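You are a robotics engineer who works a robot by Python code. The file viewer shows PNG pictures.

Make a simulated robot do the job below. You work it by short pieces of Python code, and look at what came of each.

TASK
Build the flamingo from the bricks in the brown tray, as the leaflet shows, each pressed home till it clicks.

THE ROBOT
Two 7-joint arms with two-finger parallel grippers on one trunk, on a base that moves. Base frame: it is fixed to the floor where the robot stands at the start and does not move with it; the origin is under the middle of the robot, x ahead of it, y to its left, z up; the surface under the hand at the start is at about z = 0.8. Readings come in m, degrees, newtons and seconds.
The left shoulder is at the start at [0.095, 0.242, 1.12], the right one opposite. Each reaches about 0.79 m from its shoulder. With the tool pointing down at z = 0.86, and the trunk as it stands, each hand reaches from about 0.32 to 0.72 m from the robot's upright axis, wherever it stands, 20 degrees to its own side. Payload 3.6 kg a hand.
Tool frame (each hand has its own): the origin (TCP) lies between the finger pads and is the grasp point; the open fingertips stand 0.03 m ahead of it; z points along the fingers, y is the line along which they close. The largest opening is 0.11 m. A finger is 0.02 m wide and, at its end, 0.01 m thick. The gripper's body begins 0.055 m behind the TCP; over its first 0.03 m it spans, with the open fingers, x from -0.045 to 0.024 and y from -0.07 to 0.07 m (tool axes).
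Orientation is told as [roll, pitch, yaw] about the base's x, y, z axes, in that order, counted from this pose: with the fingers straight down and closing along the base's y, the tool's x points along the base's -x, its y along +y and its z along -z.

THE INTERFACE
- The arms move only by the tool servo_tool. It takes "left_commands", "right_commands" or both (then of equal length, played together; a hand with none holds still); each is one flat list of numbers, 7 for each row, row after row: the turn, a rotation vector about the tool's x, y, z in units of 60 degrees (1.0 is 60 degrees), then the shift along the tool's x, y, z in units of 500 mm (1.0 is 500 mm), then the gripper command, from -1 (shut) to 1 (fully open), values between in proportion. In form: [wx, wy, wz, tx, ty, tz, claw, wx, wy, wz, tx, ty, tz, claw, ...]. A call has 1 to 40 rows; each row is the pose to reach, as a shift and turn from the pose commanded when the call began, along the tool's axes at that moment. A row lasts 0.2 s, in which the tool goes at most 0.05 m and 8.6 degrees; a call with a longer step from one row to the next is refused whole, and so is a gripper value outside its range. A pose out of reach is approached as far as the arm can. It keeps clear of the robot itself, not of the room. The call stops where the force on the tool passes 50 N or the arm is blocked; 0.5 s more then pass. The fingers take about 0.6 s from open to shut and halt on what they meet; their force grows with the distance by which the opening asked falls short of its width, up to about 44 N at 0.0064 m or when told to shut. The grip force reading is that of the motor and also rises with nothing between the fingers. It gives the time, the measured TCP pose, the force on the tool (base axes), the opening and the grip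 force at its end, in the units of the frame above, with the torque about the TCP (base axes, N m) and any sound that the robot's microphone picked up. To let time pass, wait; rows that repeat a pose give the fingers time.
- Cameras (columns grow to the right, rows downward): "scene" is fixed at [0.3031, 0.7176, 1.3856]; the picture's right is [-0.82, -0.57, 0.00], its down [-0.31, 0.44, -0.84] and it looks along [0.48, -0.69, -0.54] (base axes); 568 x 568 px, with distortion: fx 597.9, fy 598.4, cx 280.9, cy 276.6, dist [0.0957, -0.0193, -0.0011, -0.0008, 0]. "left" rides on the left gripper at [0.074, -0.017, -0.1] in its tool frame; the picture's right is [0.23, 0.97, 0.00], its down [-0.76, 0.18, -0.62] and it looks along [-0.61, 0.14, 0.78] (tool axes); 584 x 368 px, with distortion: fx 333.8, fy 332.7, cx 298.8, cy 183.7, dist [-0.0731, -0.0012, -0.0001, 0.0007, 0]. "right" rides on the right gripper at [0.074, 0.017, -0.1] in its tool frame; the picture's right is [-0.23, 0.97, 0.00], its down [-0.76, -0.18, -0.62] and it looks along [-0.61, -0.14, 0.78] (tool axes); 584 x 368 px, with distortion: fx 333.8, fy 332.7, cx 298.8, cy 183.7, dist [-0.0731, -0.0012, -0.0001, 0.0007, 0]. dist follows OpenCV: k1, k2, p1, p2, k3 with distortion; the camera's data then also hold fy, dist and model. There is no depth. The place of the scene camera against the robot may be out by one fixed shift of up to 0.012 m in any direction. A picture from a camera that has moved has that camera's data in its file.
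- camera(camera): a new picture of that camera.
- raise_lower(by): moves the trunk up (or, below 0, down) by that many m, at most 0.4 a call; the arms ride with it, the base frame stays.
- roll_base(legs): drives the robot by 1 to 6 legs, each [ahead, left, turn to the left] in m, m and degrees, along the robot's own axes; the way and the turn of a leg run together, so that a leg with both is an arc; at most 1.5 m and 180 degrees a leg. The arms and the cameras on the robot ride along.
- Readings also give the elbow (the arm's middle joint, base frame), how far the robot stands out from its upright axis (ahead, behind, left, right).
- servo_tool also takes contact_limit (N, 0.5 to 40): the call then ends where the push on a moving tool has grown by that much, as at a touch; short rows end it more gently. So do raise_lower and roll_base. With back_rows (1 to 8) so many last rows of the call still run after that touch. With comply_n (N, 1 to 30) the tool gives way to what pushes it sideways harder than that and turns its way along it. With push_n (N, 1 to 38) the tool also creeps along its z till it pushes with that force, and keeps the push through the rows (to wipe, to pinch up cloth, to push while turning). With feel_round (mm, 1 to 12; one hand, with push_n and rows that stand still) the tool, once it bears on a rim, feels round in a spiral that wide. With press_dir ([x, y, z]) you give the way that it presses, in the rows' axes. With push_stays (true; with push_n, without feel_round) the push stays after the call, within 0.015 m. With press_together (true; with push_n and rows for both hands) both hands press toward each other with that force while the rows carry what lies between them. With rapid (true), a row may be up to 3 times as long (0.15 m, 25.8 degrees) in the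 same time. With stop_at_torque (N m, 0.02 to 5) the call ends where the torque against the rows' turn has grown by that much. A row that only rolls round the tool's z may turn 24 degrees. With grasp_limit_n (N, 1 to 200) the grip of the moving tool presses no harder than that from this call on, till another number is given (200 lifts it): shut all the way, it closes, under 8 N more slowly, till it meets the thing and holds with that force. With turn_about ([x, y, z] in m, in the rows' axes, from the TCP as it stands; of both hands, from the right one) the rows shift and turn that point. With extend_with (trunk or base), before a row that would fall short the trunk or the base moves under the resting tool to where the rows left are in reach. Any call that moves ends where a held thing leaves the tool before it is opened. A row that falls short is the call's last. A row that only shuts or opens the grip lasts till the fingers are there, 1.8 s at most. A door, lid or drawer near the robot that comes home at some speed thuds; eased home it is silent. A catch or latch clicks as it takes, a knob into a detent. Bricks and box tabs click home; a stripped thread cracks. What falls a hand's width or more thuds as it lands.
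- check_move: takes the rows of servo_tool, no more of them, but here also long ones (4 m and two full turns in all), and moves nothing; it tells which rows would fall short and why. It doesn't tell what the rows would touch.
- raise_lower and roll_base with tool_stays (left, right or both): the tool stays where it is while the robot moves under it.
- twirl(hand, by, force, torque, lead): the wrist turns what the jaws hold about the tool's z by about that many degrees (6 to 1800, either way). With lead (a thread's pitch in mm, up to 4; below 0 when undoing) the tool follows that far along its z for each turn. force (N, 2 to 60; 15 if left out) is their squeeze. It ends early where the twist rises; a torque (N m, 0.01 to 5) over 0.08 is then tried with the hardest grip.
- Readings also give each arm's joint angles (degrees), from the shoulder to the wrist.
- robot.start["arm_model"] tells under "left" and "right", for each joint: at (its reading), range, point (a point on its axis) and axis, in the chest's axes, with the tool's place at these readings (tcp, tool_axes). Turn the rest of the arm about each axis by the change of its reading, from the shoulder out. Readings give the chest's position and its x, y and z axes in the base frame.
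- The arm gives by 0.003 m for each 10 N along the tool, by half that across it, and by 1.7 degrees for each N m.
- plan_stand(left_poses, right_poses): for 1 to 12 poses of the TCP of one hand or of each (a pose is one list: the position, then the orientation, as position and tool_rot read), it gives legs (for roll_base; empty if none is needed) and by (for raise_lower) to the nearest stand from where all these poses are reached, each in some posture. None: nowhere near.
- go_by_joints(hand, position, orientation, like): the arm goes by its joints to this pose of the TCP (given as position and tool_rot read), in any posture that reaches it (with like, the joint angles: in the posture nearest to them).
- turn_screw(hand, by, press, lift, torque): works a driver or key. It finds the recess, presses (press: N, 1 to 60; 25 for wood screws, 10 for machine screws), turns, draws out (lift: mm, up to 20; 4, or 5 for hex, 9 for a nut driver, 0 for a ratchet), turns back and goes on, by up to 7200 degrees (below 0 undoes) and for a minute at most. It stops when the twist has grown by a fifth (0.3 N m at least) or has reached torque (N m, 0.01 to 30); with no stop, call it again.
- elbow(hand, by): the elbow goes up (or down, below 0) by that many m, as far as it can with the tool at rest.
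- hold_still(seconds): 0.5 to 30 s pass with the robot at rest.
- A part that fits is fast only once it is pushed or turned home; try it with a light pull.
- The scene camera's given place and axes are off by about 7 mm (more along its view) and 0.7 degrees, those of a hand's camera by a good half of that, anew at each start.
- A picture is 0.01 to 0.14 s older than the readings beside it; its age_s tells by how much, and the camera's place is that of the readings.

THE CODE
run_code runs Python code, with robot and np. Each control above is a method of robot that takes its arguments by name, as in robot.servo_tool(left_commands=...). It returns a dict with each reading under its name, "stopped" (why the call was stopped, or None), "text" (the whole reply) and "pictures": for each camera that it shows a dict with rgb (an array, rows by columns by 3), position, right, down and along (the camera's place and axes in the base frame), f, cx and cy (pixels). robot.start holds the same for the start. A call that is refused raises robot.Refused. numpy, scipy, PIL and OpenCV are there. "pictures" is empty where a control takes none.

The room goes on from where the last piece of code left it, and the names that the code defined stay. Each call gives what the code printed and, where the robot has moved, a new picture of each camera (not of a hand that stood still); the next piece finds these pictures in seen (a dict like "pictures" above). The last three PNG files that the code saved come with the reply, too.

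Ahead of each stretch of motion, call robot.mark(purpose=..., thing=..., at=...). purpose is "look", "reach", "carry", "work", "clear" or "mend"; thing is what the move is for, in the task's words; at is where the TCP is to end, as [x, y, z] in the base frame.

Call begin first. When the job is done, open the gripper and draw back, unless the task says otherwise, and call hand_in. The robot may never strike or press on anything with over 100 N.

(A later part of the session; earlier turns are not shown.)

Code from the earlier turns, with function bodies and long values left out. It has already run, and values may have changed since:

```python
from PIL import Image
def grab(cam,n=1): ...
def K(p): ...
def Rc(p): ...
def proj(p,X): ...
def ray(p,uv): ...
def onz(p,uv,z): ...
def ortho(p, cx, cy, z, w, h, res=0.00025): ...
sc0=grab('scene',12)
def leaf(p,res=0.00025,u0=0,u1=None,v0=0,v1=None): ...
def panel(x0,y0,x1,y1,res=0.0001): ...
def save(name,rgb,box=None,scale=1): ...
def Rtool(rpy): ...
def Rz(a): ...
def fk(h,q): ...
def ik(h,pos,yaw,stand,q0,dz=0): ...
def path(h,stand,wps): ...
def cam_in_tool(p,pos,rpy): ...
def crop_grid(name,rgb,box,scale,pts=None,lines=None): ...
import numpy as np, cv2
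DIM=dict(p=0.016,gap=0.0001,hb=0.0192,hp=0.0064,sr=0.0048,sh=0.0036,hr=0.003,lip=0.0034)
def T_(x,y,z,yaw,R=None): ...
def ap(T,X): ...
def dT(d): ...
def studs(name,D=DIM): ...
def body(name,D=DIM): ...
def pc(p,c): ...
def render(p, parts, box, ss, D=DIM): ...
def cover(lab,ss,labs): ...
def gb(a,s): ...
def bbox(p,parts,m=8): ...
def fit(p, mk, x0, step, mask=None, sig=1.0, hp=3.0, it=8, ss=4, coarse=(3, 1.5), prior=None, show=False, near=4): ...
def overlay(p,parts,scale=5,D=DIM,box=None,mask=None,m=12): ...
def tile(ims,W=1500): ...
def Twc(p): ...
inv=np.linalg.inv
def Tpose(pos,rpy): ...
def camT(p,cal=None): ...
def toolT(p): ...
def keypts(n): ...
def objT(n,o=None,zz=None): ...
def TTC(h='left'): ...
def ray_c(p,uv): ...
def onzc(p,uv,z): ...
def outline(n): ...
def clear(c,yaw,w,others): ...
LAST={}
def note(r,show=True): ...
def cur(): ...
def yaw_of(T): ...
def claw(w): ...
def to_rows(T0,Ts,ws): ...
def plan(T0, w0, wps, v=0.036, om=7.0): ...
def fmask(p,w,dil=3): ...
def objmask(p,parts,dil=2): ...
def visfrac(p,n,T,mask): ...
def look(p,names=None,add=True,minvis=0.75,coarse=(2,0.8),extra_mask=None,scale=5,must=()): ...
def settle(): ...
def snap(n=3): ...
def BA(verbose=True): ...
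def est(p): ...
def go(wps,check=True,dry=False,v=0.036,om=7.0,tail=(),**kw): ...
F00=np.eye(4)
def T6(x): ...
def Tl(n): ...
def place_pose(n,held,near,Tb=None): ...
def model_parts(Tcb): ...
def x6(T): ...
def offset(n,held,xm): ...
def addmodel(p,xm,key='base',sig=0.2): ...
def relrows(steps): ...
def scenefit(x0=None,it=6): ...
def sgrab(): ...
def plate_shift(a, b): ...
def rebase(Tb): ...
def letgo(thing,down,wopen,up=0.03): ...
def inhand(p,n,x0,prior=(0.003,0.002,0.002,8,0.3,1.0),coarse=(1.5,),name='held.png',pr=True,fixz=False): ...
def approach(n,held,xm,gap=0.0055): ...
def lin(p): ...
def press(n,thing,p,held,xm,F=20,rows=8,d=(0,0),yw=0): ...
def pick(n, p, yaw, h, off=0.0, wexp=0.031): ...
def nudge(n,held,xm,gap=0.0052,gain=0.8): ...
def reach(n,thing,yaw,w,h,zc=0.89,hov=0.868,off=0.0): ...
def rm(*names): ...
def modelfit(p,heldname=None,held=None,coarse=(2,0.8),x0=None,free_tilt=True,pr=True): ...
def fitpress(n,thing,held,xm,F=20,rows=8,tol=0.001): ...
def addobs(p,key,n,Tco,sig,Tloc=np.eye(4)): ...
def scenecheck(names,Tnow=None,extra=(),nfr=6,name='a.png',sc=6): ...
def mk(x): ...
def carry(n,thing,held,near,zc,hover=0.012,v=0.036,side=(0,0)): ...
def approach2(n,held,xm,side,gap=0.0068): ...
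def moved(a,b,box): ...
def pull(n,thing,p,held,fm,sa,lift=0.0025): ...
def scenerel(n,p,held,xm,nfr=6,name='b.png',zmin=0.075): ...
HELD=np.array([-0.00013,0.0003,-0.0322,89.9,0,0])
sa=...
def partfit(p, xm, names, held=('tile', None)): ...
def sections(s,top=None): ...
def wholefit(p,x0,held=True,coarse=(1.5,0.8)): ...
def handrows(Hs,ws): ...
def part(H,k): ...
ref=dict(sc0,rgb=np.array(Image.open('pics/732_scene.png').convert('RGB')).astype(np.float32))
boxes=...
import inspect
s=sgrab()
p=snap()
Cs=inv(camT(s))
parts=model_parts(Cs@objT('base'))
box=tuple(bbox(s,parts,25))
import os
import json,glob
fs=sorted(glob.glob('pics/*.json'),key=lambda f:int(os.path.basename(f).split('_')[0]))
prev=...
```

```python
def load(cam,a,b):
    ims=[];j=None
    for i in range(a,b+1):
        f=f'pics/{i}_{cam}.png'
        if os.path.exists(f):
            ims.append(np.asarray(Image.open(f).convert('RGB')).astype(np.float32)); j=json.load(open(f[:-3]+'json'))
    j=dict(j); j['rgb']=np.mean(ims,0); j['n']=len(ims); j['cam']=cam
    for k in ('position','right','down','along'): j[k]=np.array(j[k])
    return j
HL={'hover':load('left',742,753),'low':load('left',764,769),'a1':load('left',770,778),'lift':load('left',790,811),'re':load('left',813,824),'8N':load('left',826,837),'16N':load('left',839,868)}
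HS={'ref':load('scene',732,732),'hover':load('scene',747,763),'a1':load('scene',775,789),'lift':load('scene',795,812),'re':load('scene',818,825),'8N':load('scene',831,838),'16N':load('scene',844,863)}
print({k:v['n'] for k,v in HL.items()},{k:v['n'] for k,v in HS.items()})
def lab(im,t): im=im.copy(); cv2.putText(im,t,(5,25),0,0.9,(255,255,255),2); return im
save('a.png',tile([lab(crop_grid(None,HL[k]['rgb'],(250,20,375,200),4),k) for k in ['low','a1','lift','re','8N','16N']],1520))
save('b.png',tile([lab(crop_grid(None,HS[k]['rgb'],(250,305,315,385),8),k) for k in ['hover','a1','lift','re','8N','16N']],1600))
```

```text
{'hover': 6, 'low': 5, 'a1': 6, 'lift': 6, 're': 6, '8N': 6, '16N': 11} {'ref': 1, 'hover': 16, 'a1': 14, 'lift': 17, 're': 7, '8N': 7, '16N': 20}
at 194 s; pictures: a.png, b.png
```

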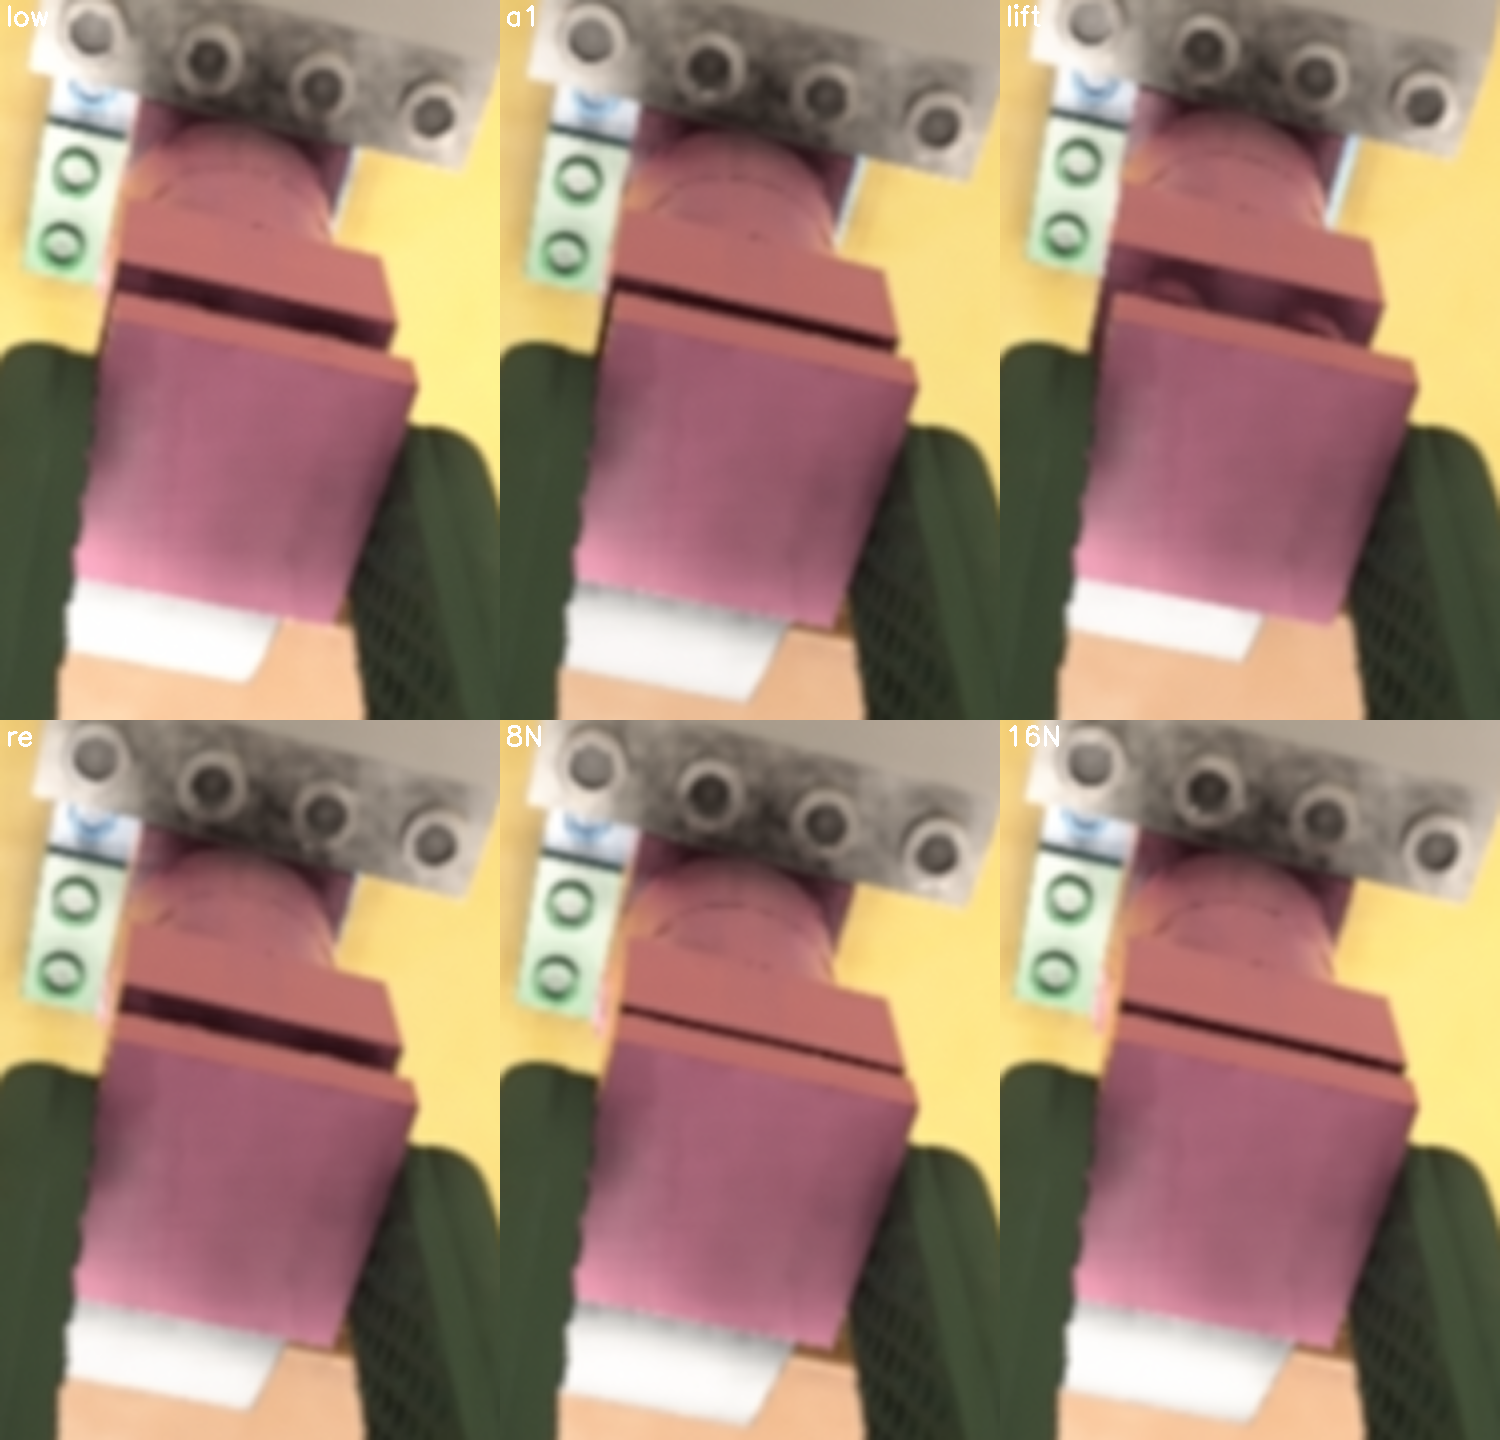

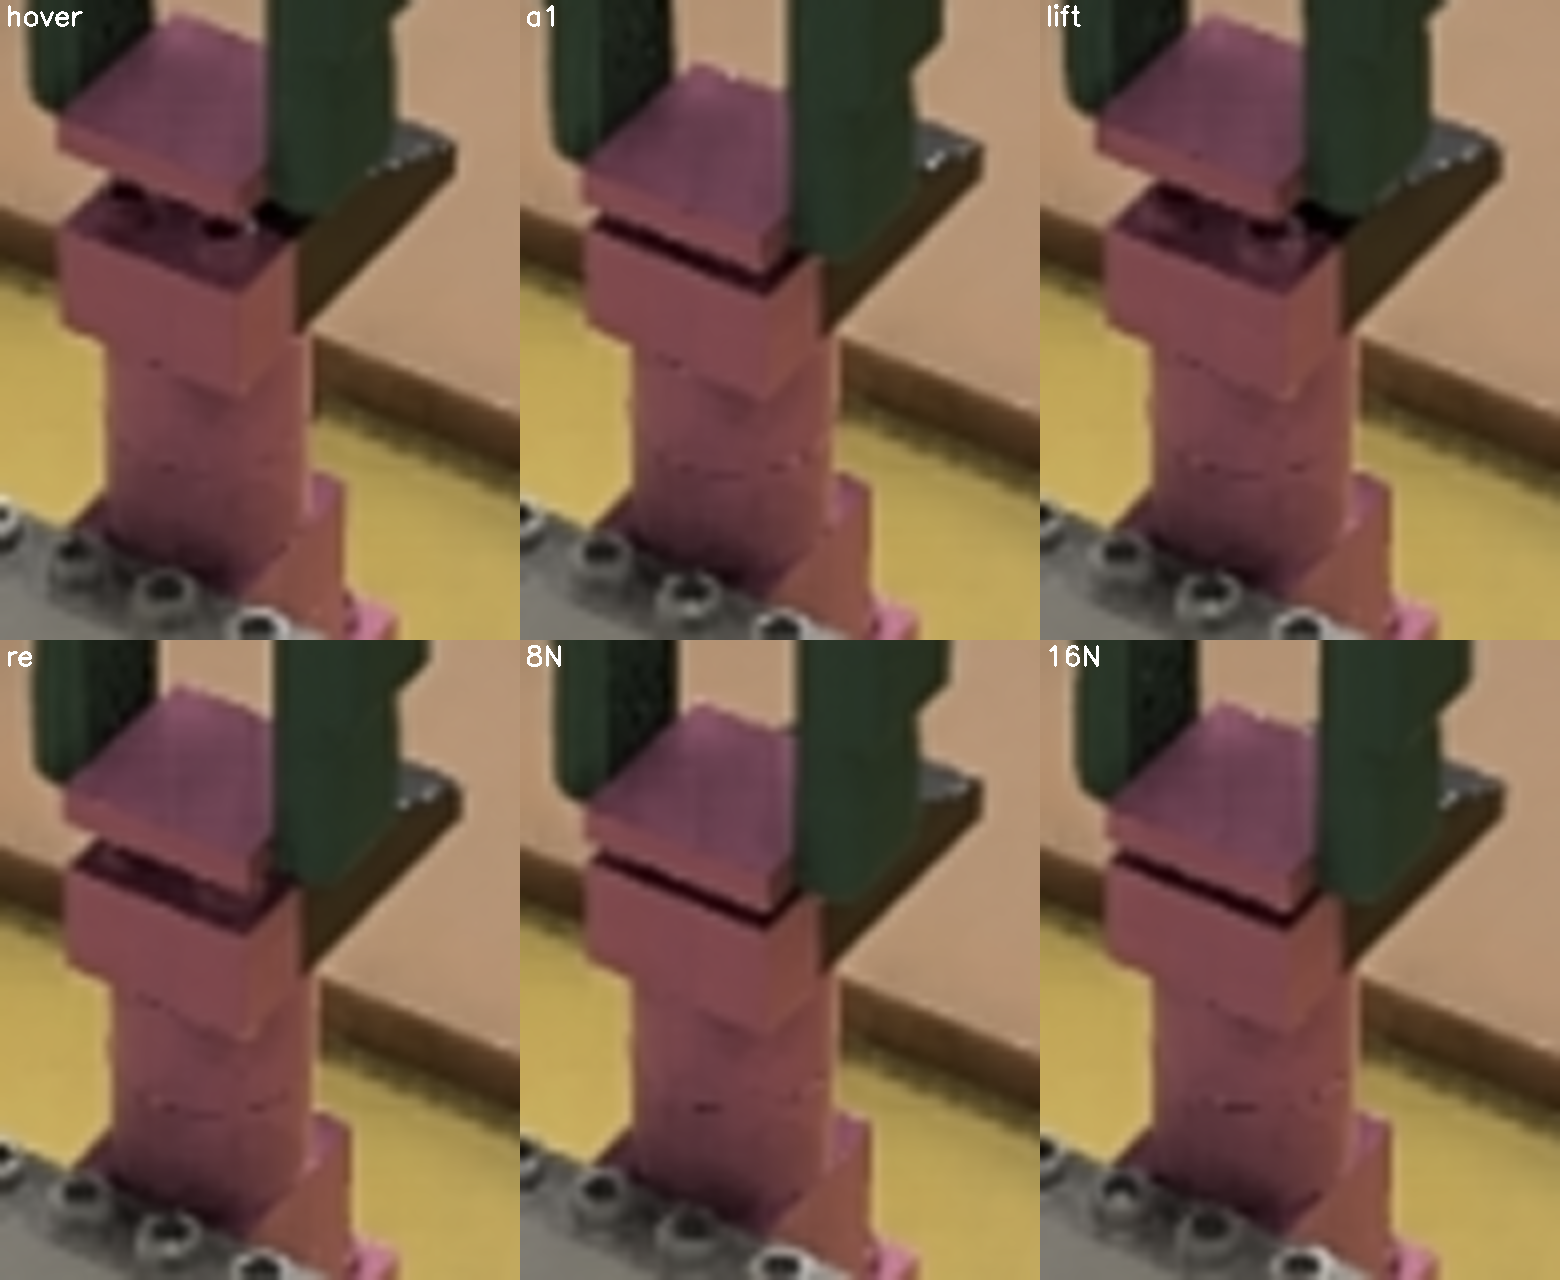

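```python
from scipy.ndimage import map_coordinates, gaussian_filter1d
def edgepos(rgb,a,b,half=3.0,n=30):
    a=np.array(a,float); b=np.array(b,float); d=(b-a)/np.linalg.norm(b-a); nn=np.array([-d[1],d[0]])
    t=np.linspace(0,1,n)[:,None,None]; o=np.arange(-half,half+1e-6,0.1)
    P=a+t*(b-a)+o[None,:,None]*nn
    pr=np.stack([map_coordinates(rgb[...,c],[P[...,1],P[...,0]],order=3) for c in range(3)],-1).mean(0)
    g=np.linalg.norm(np.gradient(pr,axis=0),axis=1); w=np.clip(g-0.4*g.max(),0,None)
    k=g.argmax(); lo=k
    while lo>0 and w[lo-1]>0: lo-=1
    hi=k
    while hi<len(w)-1 and w[hi+1]>0: hi+=1
    return (w[lo:hi+1]*o[lo:hi+1]).sum()/w[lo:hi+1].sum()
box=(225,310,320,440)
im=crop_grid(None,HS['16N']['rgb'],box,10)
for x in range(230,320,10): cv2.line(im,((x-225)*10+5,0),((x-225)*10+5,15),(255,255,255),1); cv2.putText(im,str(x),((x-225)*10-10,30),0,0.5,(255,255,255),1)
for y in range(310,440,10): cv2.line(im,(0,(y-310)*10+5),(15,(y-310)*10+5),(255,255,255),1); cv2.putText(im,str(y),(18,(y-310)*10+10),0,0.5,(255,255,255),1)
save('a.png',im)
box=(250,20,385,205); sc=8
im=crop_grid(None,HL['16N']['rgb'],box,sc)
for x in range(250,385,10): cv2.line(im,((x-250)*sc+4,0),((x-250)*sc+4,15),(255,255,255),1); cv2.putText(im,str(x),((x-250)*sc-10,30),0,0.5,(255,255,255),1)
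for y in range(20,205,10): cv2.line(im,(0,(y-20)*sc+4),(15,(y-20)*sc+4),(0,0,0),1); cv2.putText(im,str(y),(18,(y-20)*sc+10),0,0.5,(0,0,0),1)
save('b.png',im)
d=np.clip(128+4*(HL['16N']['rgb']-HL['8N']['rgb']*HL['16N']['rgb'].mean((0,1))/HL['8N']['rgb'].mean((0,1))),0,255)
d2=np.clip(128+5*(HS['16N']['rgb']-HS['8N']['rgb']*HS['16N']['rgb'].mean((0,1))/HS['8N']['rgb'].mean((0,1))),0,255)
save('c.png',tile([crop_grid(None,d,(140,0,460,260),3),crop_grid(None,d2,(210,280,330,480),5)],2000))
```

```text
at 194 s; pictures: a.png, b.png, c.png
```

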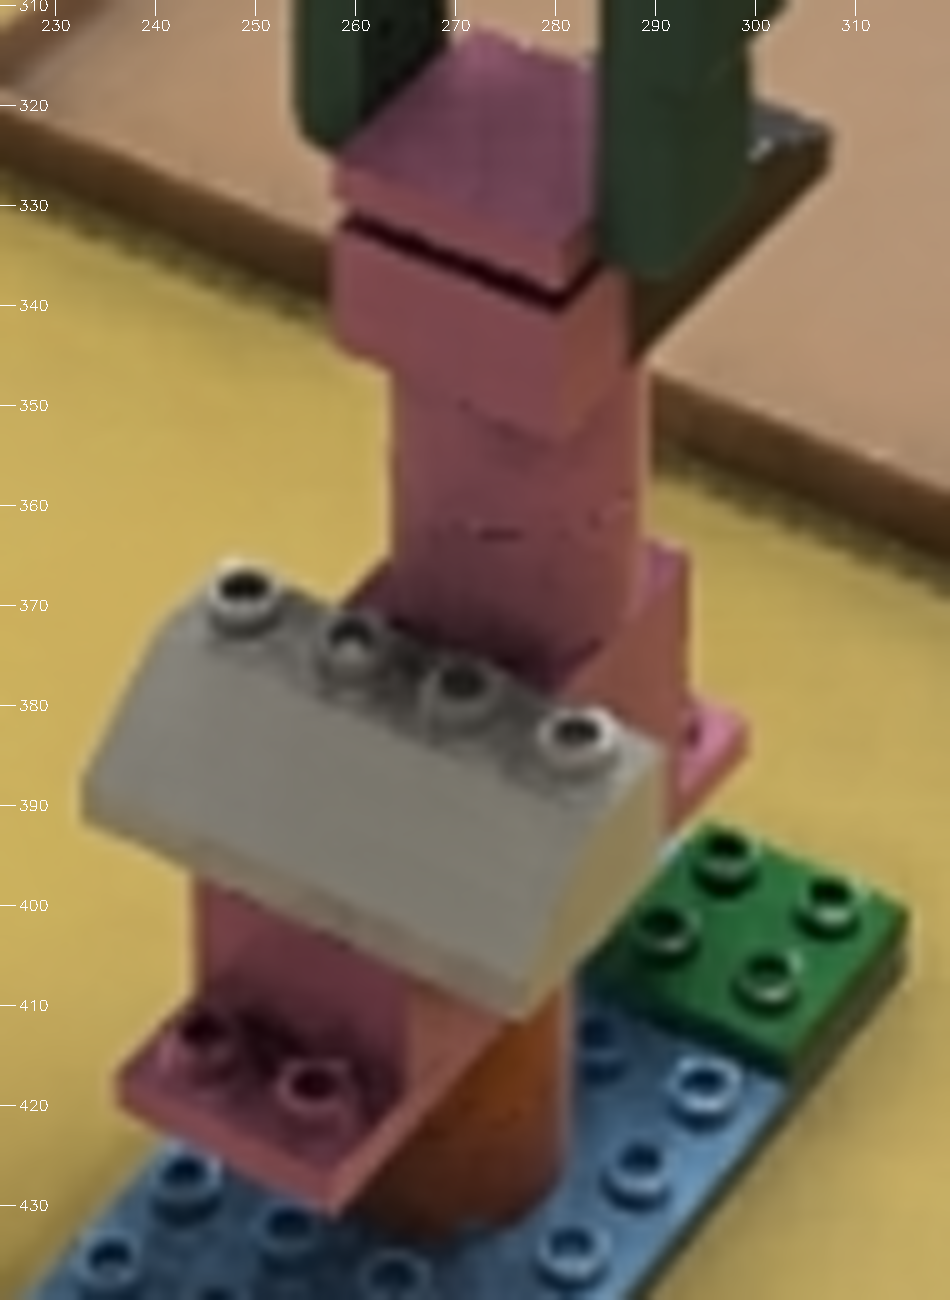

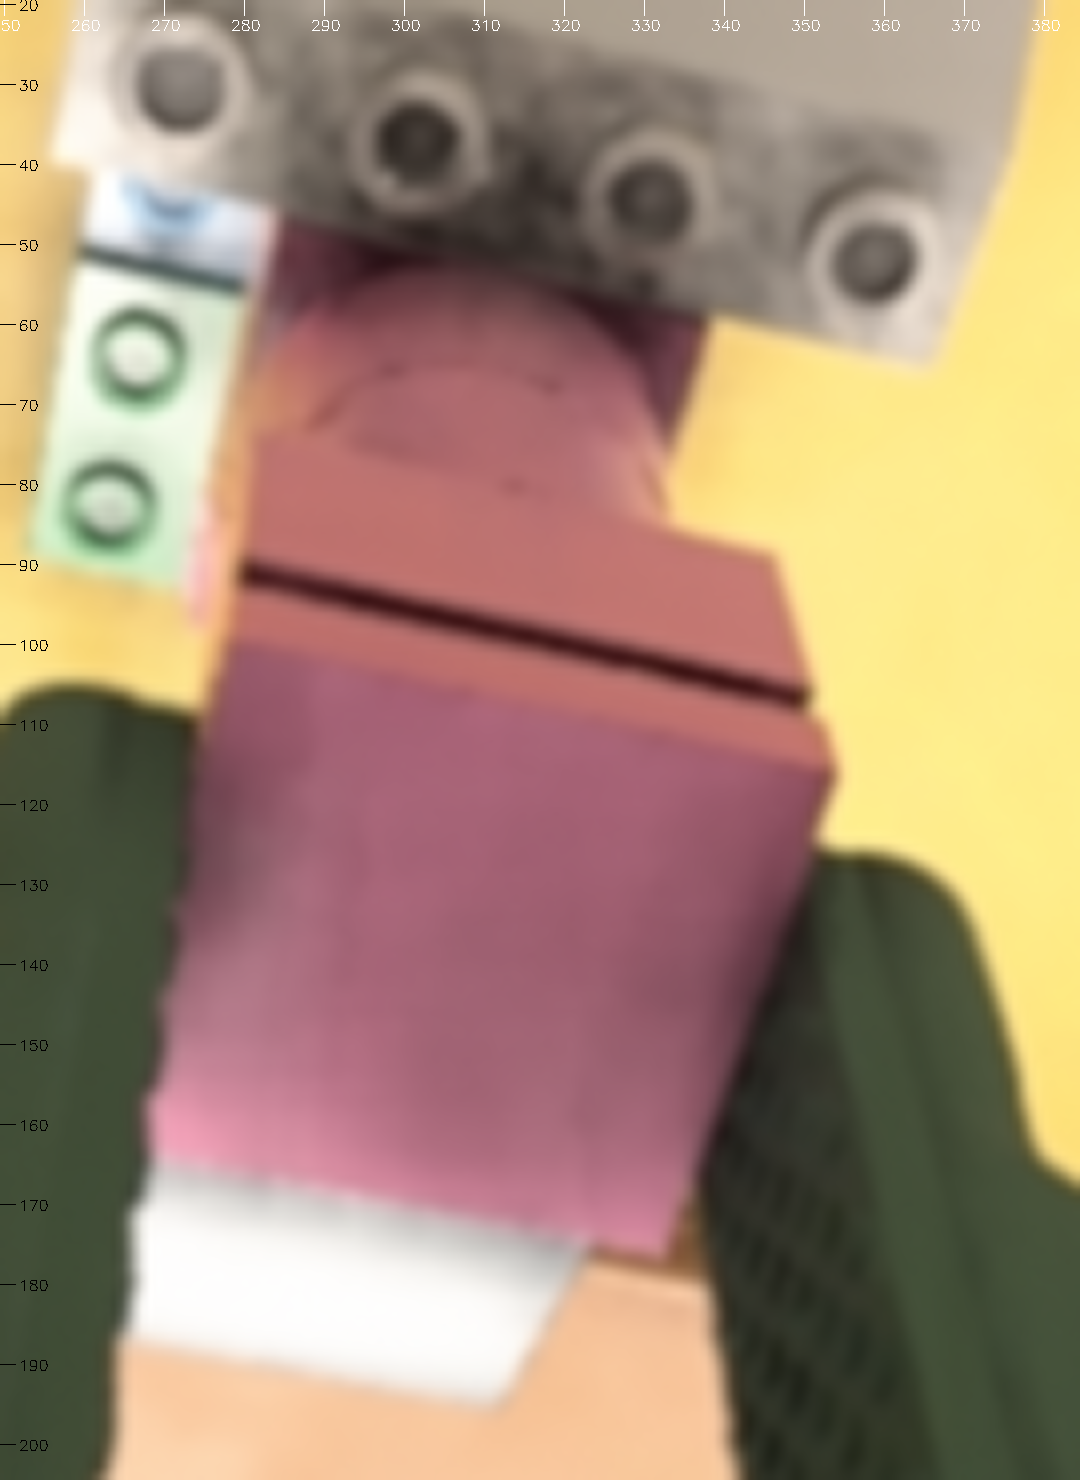

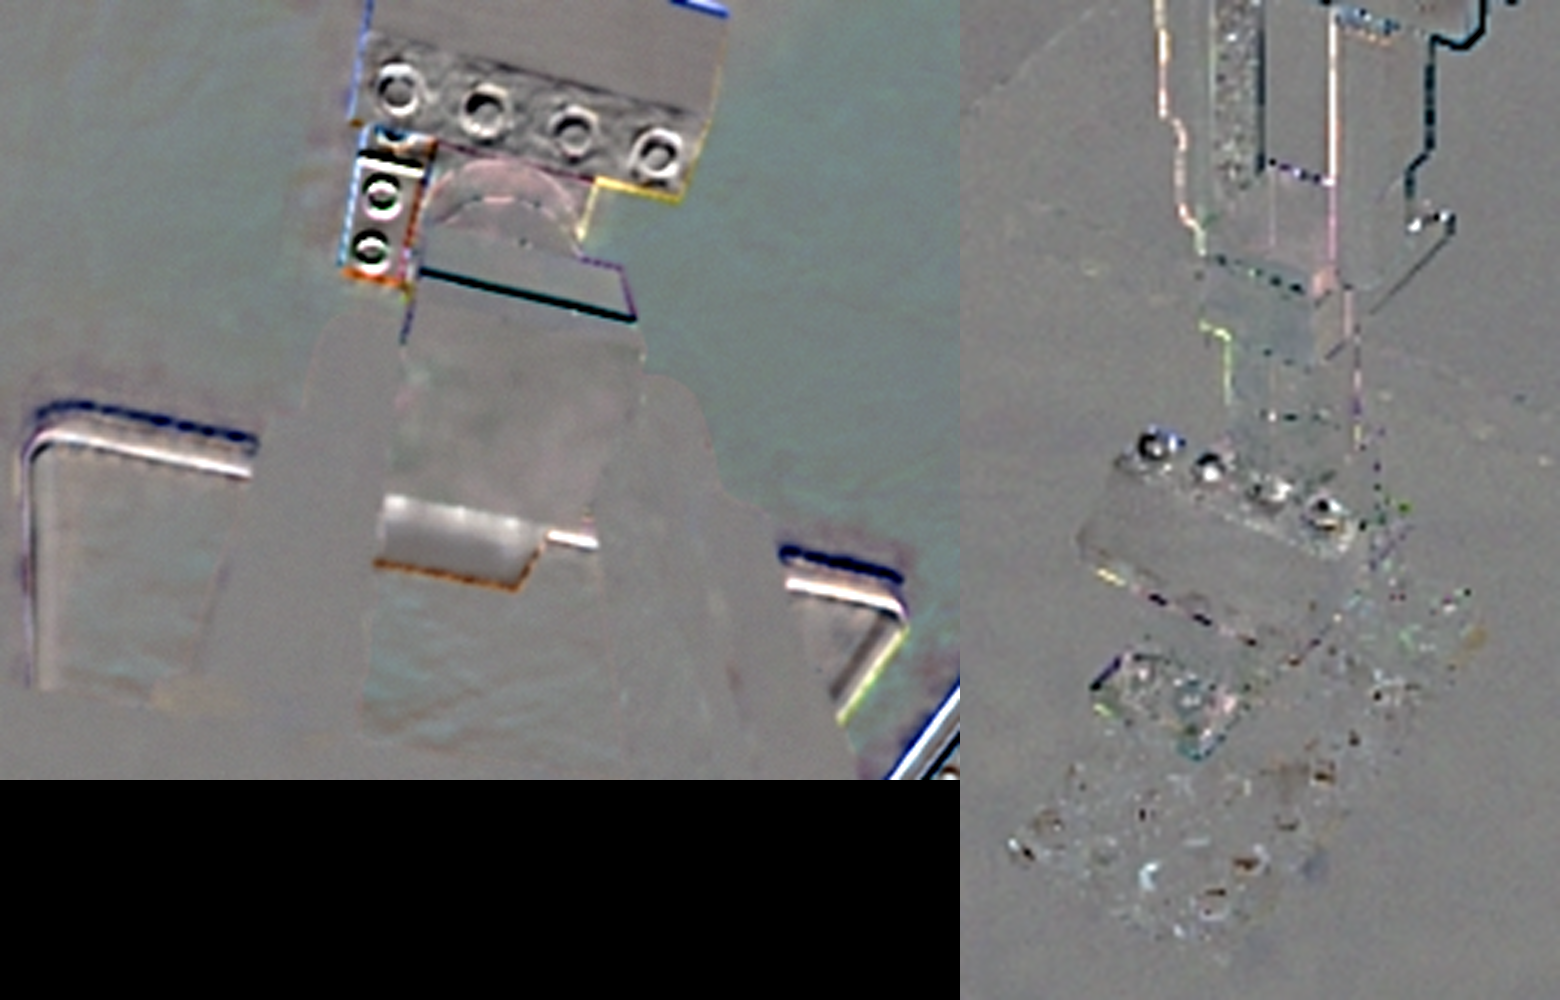

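```python
EH={'b12top':((284,90.7),(346,104.7)),'b12bot':((335,85.5),(345,88)),'b12right':((347,91),(350,102)),'tiletopedge':((282,100.5),(348,115)),'tileend':((272,164.5),(318,173)),'beaktip':((267,187.5),(308,195)),'beakright':((313,193),(322,178)),'whiteedge':((341,60),(363,65)),'whiteright':((368,59),(376,36)),'b22right':((337.5,61),(334,73)),'greenedge':((261,50.5),(278,54.5)),'greenleft':((258.5,56),(254,84))}
for k,(a,b) in EH.items():
    v={n:edgepos(HL[n]['rgb'],a,b,half=2.0 if k=='b12top' else 2.5) for n in ['8N','16N']}
    print(k,{n:round(x,2) for n,x in v.items()},'d',round(v['16N']-v['8N'],2))
# gap width by integral of darkness
def gapw(rgb,a,b,half=8):
    a=np.array(a,float); b=np.array(b,float); d=(b-a)/np.linalg.norm(b-a); nn=np.array([-d[1],d[0]])
    t=np.linspace(0,1,30)[:,None,None]; o=np.arange(-half,half+1e-6,0.25)
    P=a+t*(b-a)+o[None,:,None]*nn
    pr=map_coordinates(rgb[...,0],[P[...,1],P[...,0]],order=3).mean(0); return o,pr
for n in ['a1','8N','16N']:
    for seg in (((283,92),(300,96)),((330,102.5),(346,106))):
        o,pr=gapw(HL[n]['rgb'],*seg,half=7); top=np.median(np.r_[pr[:5],pr[-12:-6]]); w=np.clip(top-pr,0,None); print(n,'hand gap area',round(w.sum()*0.25/top,2),'centre',round((w*o).sum()/w.sum(),2),'min',pr.min().round(0),end=' ; ')
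    o,pr=gapw(HS[n]['rgb'],(262,332.5),(278,339),half=4); top=np.median(np.r_[pr[:4],pr[-4:]]); w=np.clip(top-pr,0,None); print('scene gap area',round(w.sum()*0.25/top,2),'centre',round((w*o).sum()/w.sum(),2))
ES={'beaklow':((291,341.5),(305,329)),'beaktip':((307.3,323.5),(307.3,326.5)),'beaktop':((301,319.8),(306,322)),'b12left':((257.6,335),(257.6,341)),'b12bot':((258.5,344.2),(263,346.3)),'neckL':((263.5,349),(263.7,363)),'neckR':((289.3,352),(288.8,361)),'b22R':((293.5,367),(293.5,377)),'whiteL':((234,385),(240,374)),'whitebot':((234,392.5),(243,396.5)),'whitebot2':((246,398),(270,409)),'p26L':((237.5,416),(243,410.5)),'p26end':((238,421.5),(256,430)),'p26R':((293,389),(298,384.5)),'legR':((281.5,411),(281,422)),'green':((305,415),(314,406.5))}
names=['ref','hover','a1','lift','re','8N','16N']; print(names)
for k,(a,b) in ES.items():
    v=[edgepos(HS[n]['rgb'],a,b,half=2.2) for n in names]; print(k.ljust(10),np.round(np.array(v)-v[1],2))
```

```text
b12top {'8N': np.float64(0.57), '16N': np.float64(-0.2)} d -0.77
b12bot {'8N': np.float64(0.83), '16N': np.float64(0.51)} d -0.32
b12right {'8N': np.float64(0.23), '16N': np.float64(-0.04)} d -0.26
tiletopedge {'8N': np.float64(-0.66), '16N': np.float64(-0.68)} d -0.02
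tileend {'8N': np.float64(0.71), '16N': np.float64(0.56)} d -0.15
beaktip {'8N': np.float64(0.22), '16N': np.float64(-0.48)} d -0.7
beakright {'8N': np.float64(0.01), '16N': np.float64(-0.31)} d -0.32
whiteedge {'8N': np.float64(0.67), '16N': np.float64(-0.27)} d -0.94
whiteright {'8N': np.float64(1.01), '16N': np.float64(0.78)} d -0.23
b22right {'8N': np.float64(-0.91), '16N': np.float64(-0.55)} d 0.36
greenedge {'8N': np.float64(0.7), '16N': np.float64(1.84)} d 1.14
greenleft {'8N': np.float64(-0.59), '16N': np.float64(0.09)} d 0.68
a1 hand gap area 2.99 centre -0.8 min 53.0 ; a1 hand gap area 2.75 centre -0.47 min 53.0 ; scene gap area 1.74 centre 0.48
8N hand gap area 1.46 centre 0.3 min 93.0 ; 8N hand gap area 1.34 centre 0.64 min 99.0 ; scene gap area 1.42 centre 0.01
16N hand gap area 2.14 centre -0.22 min 72.0 ; 16N hand gap area 2.06 centre 0.04 min 69.0 ; scene gap area 1.54 centre -0.05
['ref', 'hover', 'a1', 'lift', 're', '8N', '16N']
beaklow    [0.   0.   0.73 0.66 0.66 0.56 0.63]
beaktip    [ 0.    0.   -0.9  -0.83 -0.83 -0.87 -1.01]
beaktop    [ 0.02  0.   -0.02 -0.09 -0.08 -0.2  -0.16]
b12left    [ 0.06  0.   -0.75 -0.73 -0.72 -0.84 -0.84]
b12bot     [ 0.03  0.   -0.23 -0.29 -0.29 -0.88 -1.14]
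neckL      [-0.04  0.   -0.88 -0.82 -0.82 -0.89 -0.94]
neckR      [-0.    0.   -1.05 -1.14 -1.14 -1.1  -1.1 ]
b22R       [ 0.    0.   -0.91 -0.9  -0.9  -0.9  -0.91]
whiteL     [-0.07  0.    0.39  0.36  0.35  0.28  0.29]
whitebot   [-0.    0.   -0.25 -0.25 -0.25 -0.61 -0.83]
whitebot2  [ 0.01  0.   -0.17 -0.17 -0.17 -0.54 -0.79]
p26L       [ 1.8   0.    0.21  0.18  0.18 -0.3  -0.44]
p26end     [-3.41  0.   -0.04 -0.03 -0.03 -0.3  -0.39]
p26R       [-0.01  0.    0.27  0.25  0.26  0.27  0.33]
legR       [0.42 0.   0.33 0.31 0.29 0.32 0.36]
green      [-0.    0.   -0.   -0.01 -0.01  0.01 -0.02]
at 194 s; pictures: none, as the robot has not moved
```

```python
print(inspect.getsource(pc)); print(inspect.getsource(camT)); print(F00, HELD); 
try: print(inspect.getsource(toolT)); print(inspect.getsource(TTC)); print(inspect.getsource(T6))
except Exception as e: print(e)
def prof(rgb,a,b,half,n=40):
    a=np.array(a,float); b=np.array(b,float); d=(b-a)/np.linalg.norm(b-a); nn=np.array([-d[1],d[0]])
    t=np.linspace(0,1,n)[:,None,None]; o=np.arange(-half,half+1e-6,0.1)
    P=a+t*(b-a)+o[None,:,None]*nn
    return o,np.stack([map_coordinates(rgb[...,c],[P[...,1],P[...,0]],order=3) for c in range(3)],-1).mean(0),a,nn
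import matplotlib
matplotlib.use('Agg'); import matplotlib.pyplot as plt
```

```text
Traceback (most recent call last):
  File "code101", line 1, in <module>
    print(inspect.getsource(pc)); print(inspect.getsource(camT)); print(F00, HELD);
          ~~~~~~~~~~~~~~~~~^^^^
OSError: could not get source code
at 194 s; pictures: none, as the robot has not moved
```

```python
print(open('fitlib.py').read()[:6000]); print(F00, HELD, TTC())
def prof(rgb,a,b,half,n=40):
    a=np.array(a,float); b=np.array(b,float); d=(b-a)/np.linalg.norm(b-a); nn=np.array([-d[1],d[0]])
    t=np.linspace(0,1,n)[:,None,None]; o=np.arange(-half,half+1e-6,0.1)
    P=a+t*(b-a)+o[None,:,None]*nn
    return o,np.stack([map_coordinates(rgb[...,c],[P[...,1],P[...,0]],order=3) for c in range(3)],-1).mean(0),a,nn
```

```text
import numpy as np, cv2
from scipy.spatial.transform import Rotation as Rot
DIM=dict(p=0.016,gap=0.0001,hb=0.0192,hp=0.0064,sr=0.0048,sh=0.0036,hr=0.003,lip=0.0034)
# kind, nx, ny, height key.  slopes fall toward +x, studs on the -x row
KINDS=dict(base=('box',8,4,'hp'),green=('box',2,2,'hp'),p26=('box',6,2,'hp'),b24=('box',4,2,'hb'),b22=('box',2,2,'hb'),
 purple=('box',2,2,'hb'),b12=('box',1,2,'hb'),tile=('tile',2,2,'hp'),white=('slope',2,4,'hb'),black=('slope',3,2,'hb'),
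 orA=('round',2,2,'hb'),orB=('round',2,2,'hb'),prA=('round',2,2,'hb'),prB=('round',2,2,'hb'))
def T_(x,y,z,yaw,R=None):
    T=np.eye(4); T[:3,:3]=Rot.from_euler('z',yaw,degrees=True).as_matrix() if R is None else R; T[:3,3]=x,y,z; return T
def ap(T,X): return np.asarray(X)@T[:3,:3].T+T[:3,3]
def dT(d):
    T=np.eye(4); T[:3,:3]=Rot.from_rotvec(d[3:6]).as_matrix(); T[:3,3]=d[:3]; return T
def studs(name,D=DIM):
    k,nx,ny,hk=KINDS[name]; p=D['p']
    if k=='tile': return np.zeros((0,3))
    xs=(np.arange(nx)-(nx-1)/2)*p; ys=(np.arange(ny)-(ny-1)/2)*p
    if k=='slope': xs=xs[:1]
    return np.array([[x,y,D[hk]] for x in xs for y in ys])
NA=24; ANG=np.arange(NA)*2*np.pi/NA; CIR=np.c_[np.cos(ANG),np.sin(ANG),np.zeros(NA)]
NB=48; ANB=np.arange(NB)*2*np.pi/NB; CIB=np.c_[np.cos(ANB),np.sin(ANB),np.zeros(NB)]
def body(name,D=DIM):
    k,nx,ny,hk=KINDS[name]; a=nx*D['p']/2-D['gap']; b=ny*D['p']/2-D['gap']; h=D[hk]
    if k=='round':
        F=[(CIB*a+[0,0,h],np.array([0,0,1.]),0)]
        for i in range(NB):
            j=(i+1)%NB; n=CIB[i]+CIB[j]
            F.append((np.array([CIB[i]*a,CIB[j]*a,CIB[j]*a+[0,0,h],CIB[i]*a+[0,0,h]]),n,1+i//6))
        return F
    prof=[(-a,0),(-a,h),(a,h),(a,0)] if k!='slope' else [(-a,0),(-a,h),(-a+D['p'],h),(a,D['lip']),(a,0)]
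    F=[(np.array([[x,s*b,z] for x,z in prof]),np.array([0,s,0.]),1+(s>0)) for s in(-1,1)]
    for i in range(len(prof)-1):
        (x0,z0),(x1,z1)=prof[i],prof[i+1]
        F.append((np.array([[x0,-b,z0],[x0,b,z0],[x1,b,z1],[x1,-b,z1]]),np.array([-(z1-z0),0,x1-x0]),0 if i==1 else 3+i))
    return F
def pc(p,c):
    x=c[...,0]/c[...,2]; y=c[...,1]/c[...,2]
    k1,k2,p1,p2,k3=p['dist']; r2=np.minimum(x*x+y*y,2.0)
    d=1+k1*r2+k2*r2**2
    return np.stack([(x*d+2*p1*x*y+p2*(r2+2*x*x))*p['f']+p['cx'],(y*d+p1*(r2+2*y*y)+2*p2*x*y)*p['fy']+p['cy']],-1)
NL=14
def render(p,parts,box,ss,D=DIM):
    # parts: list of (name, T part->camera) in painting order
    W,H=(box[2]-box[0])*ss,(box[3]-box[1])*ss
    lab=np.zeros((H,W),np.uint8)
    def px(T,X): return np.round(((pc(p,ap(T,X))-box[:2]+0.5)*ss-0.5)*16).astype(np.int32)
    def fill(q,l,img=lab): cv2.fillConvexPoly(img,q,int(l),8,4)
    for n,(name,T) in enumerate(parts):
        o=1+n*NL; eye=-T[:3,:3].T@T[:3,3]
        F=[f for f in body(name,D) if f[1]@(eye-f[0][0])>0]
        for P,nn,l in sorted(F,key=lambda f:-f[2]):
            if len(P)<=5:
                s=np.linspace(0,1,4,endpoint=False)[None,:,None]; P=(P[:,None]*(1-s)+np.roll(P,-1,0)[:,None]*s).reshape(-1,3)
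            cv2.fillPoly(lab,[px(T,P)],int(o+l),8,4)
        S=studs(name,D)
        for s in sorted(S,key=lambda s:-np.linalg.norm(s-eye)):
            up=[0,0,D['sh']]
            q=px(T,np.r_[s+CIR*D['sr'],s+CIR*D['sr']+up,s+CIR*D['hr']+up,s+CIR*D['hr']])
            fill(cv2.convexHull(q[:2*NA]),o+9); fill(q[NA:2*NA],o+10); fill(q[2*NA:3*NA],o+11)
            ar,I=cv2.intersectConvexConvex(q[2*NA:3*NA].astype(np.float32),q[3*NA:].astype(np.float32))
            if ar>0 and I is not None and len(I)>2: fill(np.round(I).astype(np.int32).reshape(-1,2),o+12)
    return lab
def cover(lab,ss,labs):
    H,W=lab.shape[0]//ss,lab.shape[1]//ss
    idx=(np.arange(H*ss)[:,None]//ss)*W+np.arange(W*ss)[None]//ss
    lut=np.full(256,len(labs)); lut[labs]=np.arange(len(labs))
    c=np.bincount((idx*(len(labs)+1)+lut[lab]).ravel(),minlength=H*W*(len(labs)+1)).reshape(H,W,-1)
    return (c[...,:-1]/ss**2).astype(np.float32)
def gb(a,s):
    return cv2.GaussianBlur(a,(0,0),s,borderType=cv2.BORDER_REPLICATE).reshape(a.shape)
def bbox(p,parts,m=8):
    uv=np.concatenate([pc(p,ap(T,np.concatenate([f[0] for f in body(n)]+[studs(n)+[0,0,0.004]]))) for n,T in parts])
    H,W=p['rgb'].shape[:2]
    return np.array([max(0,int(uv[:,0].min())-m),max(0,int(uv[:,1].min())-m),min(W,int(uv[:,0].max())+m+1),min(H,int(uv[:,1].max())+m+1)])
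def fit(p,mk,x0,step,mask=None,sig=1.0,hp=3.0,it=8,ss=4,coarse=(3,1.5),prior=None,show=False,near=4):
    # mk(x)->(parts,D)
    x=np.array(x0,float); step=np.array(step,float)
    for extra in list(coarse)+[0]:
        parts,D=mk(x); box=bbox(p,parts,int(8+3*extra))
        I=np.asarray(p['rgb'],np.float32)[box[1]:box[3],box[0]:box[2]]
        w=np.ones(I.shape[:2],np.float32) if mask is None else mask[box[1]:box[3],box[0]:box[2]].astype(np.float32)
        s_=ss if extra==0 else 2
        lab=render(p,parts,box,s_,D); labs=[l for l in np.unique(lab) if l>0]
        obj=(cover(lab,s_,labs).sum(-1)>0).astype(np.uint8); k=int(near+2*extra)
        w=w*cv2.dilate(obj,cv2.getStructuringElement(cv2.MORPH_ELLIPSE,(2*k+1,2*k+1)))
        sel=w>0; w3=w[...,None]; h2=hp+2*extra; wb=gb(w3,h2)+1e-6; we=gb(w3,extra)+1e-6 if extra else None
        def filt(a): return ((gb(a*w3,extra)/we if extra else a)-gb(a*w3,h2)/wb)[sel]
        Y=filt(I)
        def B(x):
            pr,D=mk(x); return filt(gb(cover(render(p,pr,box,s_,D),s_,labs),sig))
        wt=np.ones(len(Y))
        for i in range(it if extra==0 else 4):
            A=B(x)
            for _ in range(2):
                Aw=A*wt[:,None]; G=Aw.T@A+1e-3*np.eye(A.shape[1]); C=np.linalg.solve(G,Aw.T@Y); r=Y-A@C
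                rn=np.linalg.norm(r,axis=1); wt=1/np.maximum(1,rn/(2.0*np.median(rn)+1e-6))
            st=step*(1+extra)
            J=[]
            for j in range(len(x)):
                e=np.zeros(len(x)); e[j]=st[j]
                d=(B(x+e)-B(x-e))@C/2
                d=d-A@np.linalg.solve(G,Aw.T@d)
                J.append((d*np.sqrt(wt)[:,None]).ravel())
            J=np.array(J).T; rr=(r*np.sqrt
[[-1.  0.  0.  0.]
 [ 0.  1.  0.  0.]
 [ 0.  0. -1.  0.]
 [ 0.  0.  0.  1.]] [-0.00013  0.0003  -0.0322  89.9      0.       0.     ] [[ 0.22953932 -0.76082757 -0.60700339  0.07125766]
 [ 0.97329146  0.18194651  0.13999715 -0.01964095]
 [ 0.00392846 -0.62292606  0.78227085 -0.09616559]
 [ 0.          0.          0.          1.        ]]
at 194 s; pictures: none, as the robot has not moved
```

```python
from scipy.optimize import least_squares
Ch=inv(TTC())@F00@T_(HELD[0],HELD[1],HELD[2],0)
def lin(rgb): return (np.clip(rgb,0,255)/255)**2.2*255
def bandc(rgb,a,b,half):
    o,pr,a,nn=prof(lin(rgb),a,b,half); pr=pr[:,0]; base=np.linspace(pr[:4].mean(),pr[-4:].mean(),len(o)); w=np.clip(1-pr/base,0,None)
    return (w*o).sum()/w.sum(), w.sum()*0.1
a=0.0159
def seg(p,C,x,z,y0,y1): return pc(p,ap(C,np.array([[x,y0,z],[x,y1,z]])))
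def offs(p,C,x,z,y0,y1,ref):
    q=seg(p,C,x,z,y0,y1).mean(0); d=ref[1]-ref[0]; d=d/np.linalg.norm(d); nn=np.array([-d[1],d[0]]); return (q-ref[0])@nn
for n in ['a1','8N','16N']:
    ph=HL[n]; ps=HS[n]
    Cs=inv(camT(ps))@objT('base')@Tl('tile')@T_(0.002,-0.001,0.0035,0)
    out=[]
    for (P,C,hb,he) in ((ph,Ch,4.5,2.5),(ps,Cs,3.2,2.0)):
        y0,y1=(-0.012,0.012) if P is ph else (0.012,-0.012)
        R=lin(P['rgb'])
        r1=seg(P,C,-a,0.0064,y0,y1); e1=edgepos(R,*r1,half=he)
        yy=(y0,0.006) if P is ph else (0.014,0.003)
        r2=seg(P,C,a,0.0064,*yy); e2=edgepos(R,*r2,half=he)
        r3=seg(P,C,-a,-0.0017,y0,y1); c,w=bandc(P['rgb'],*r3,hb)
        yb=(0.0105,0.015) if P is ph else (0.015,0.0095)
        r4=seg(P,C,-a,-0.0226,*yb); e4=edgepos(R,*r4,half=he)
        J=lambda x,z,yy,r:np.array([offs(P,C,x+0.001,z,*yy,r),offs(P,C,x,z+0.001,*yy,r)])
        out.append((e1,e2,c,w,e4,J(-a,-0.0017,(y0,y1),r3),J(-a,-0.0226,yb,r4)))
        print(n,'hand' if P is ph else 'scene','near %.2f far %.2f band %.2f width %.2f b12bot %.2f'%(e1,e2,c,w,e4),'px/mm',out[-1][5].round(2),out[-1][6].round(2))
```

```text
a1 hand near -0.00 far 0.62 band -0.18 width 4.37 b12bot -0.61 px/mm [2.25 0.97] [2.05 0.75]
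a1 scene near 1.34 far 1.47 band 1.39 width 2.12 b12bot 1.70 px/mm [-0.59 -0.63] [-0.6 -0.6]
8N hand near -0.03 far 0.63 band 0.80 width 2.45 b12bot 1.31 px/mm [2.25 0.97] [2.05 0.75]
8N scene near 1.05 far 1.34 band 0.97 width 2.16 b12bot 1.17 px/mm [-0.59 -0.63] [-0.6 -0.6]
16N hand near -0.05 far 0.33 band 0.30 width 3.44 b12bot 1.01 px/mm [2.25 0.97] [2.05 0.75]
16N scene near 0.94 far 1.31 band 0.91 width 2.31 b12bot 0.85 px/mm [-0.59 -0.63] [-0.6 -0.6]
at 194 s; pictures: none, as the robot has not moved
```

```python
robot.mark(purpose='mend',thing='pink tile',at=[0.645,0.258,0.988])
r=note(robot.servo_tool(left_commands=relrows([(0.0003,0,0.003,0,0),(0.0006,0,0.0065,0,0),(0.0006,0,0.010,0,0),(0.0006,0,0.013,0,0)])))
p=snap(); s=grab('scene',8); s['cam']='scene'; s.pop('ims')
HL['lift2']=p; HS['lift2']=s
names=['hover','lift','8N','16N','lift2']; print(names)
for k,(a_,b_) in ES.items():
    v=[edgepos(HS[n]['rgb'],a_,b_,half=2.2) for n in names]; print(k.ljust(10),np.round(np.array(v)-v[0],2))
save('a.png',tile([lab(crop_grid(None,HL[k]['rgb'],(250,20,375,200),6),k) for k in ['lift','lift2']],1520))
save('b.png',tile([lab(crop_grid(None,HS[k]['rgb'],(225,305,320,445),8),k) for k in ['lift','lift2']],1600))
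```

```text
t 195.6 [0.6451, 0.261, 0.9871] [0.3, 0.9, -86.4] F [-0.8, 0.7, -0.2] M [0.0, 0.02, -0.02] w 0.0306 44.5 stopped None ["left joints allow a turn about the tool's z of: [160.0, -260.0]", 'heard: click, click']
['hover', 'lift', '8N', '16N', 'lift2']
beaklow    [ 0.    0.66  0.56  0.63 -1.52]
beaktip    [ 0.   -0.83 -0.87 -1.01  1.24]
beaktop    [ 0.   -0.09 -0.2  -0.16 -1.98]
b12left    [ 0.   -0.73 -0.84 -0.84 -0.43]
b12bot     [ 0.   -0.29 -0.88 -1.14 -1.82]
neckL      [ 0.   -0.82 -0.89 -0.94 -0.05]
neckR      [ 0.   -1.14 -1.1  -1.1  -0.06]
b22R       [ 0.   -0.9  -0.9  -0.91 -0.41]
whiteL     [ 0.    0.36  0.28  0.29 -1.35]
whitebot   [ 0.   -0.25 -0.61 -0.83 -2.28]
whitebot2  [ 0.   -0.17 -0.54 -0.79  1.22]
p26L       [ 0.    0.18 -0.3  -0.44 -1.76]
p26end     [ 0.   -0.03 -0.3  -0.39 -3.28]
p26R       [ 0.    0.25  0.27  0.33 -2.82]
legR       [0.   0.31 0.32 0.36 0.99]
green      [ 0.   -0.01  0.01 -0.02 -3.38]
at 196 s; pictures: scene, left, a.png, b.png
```

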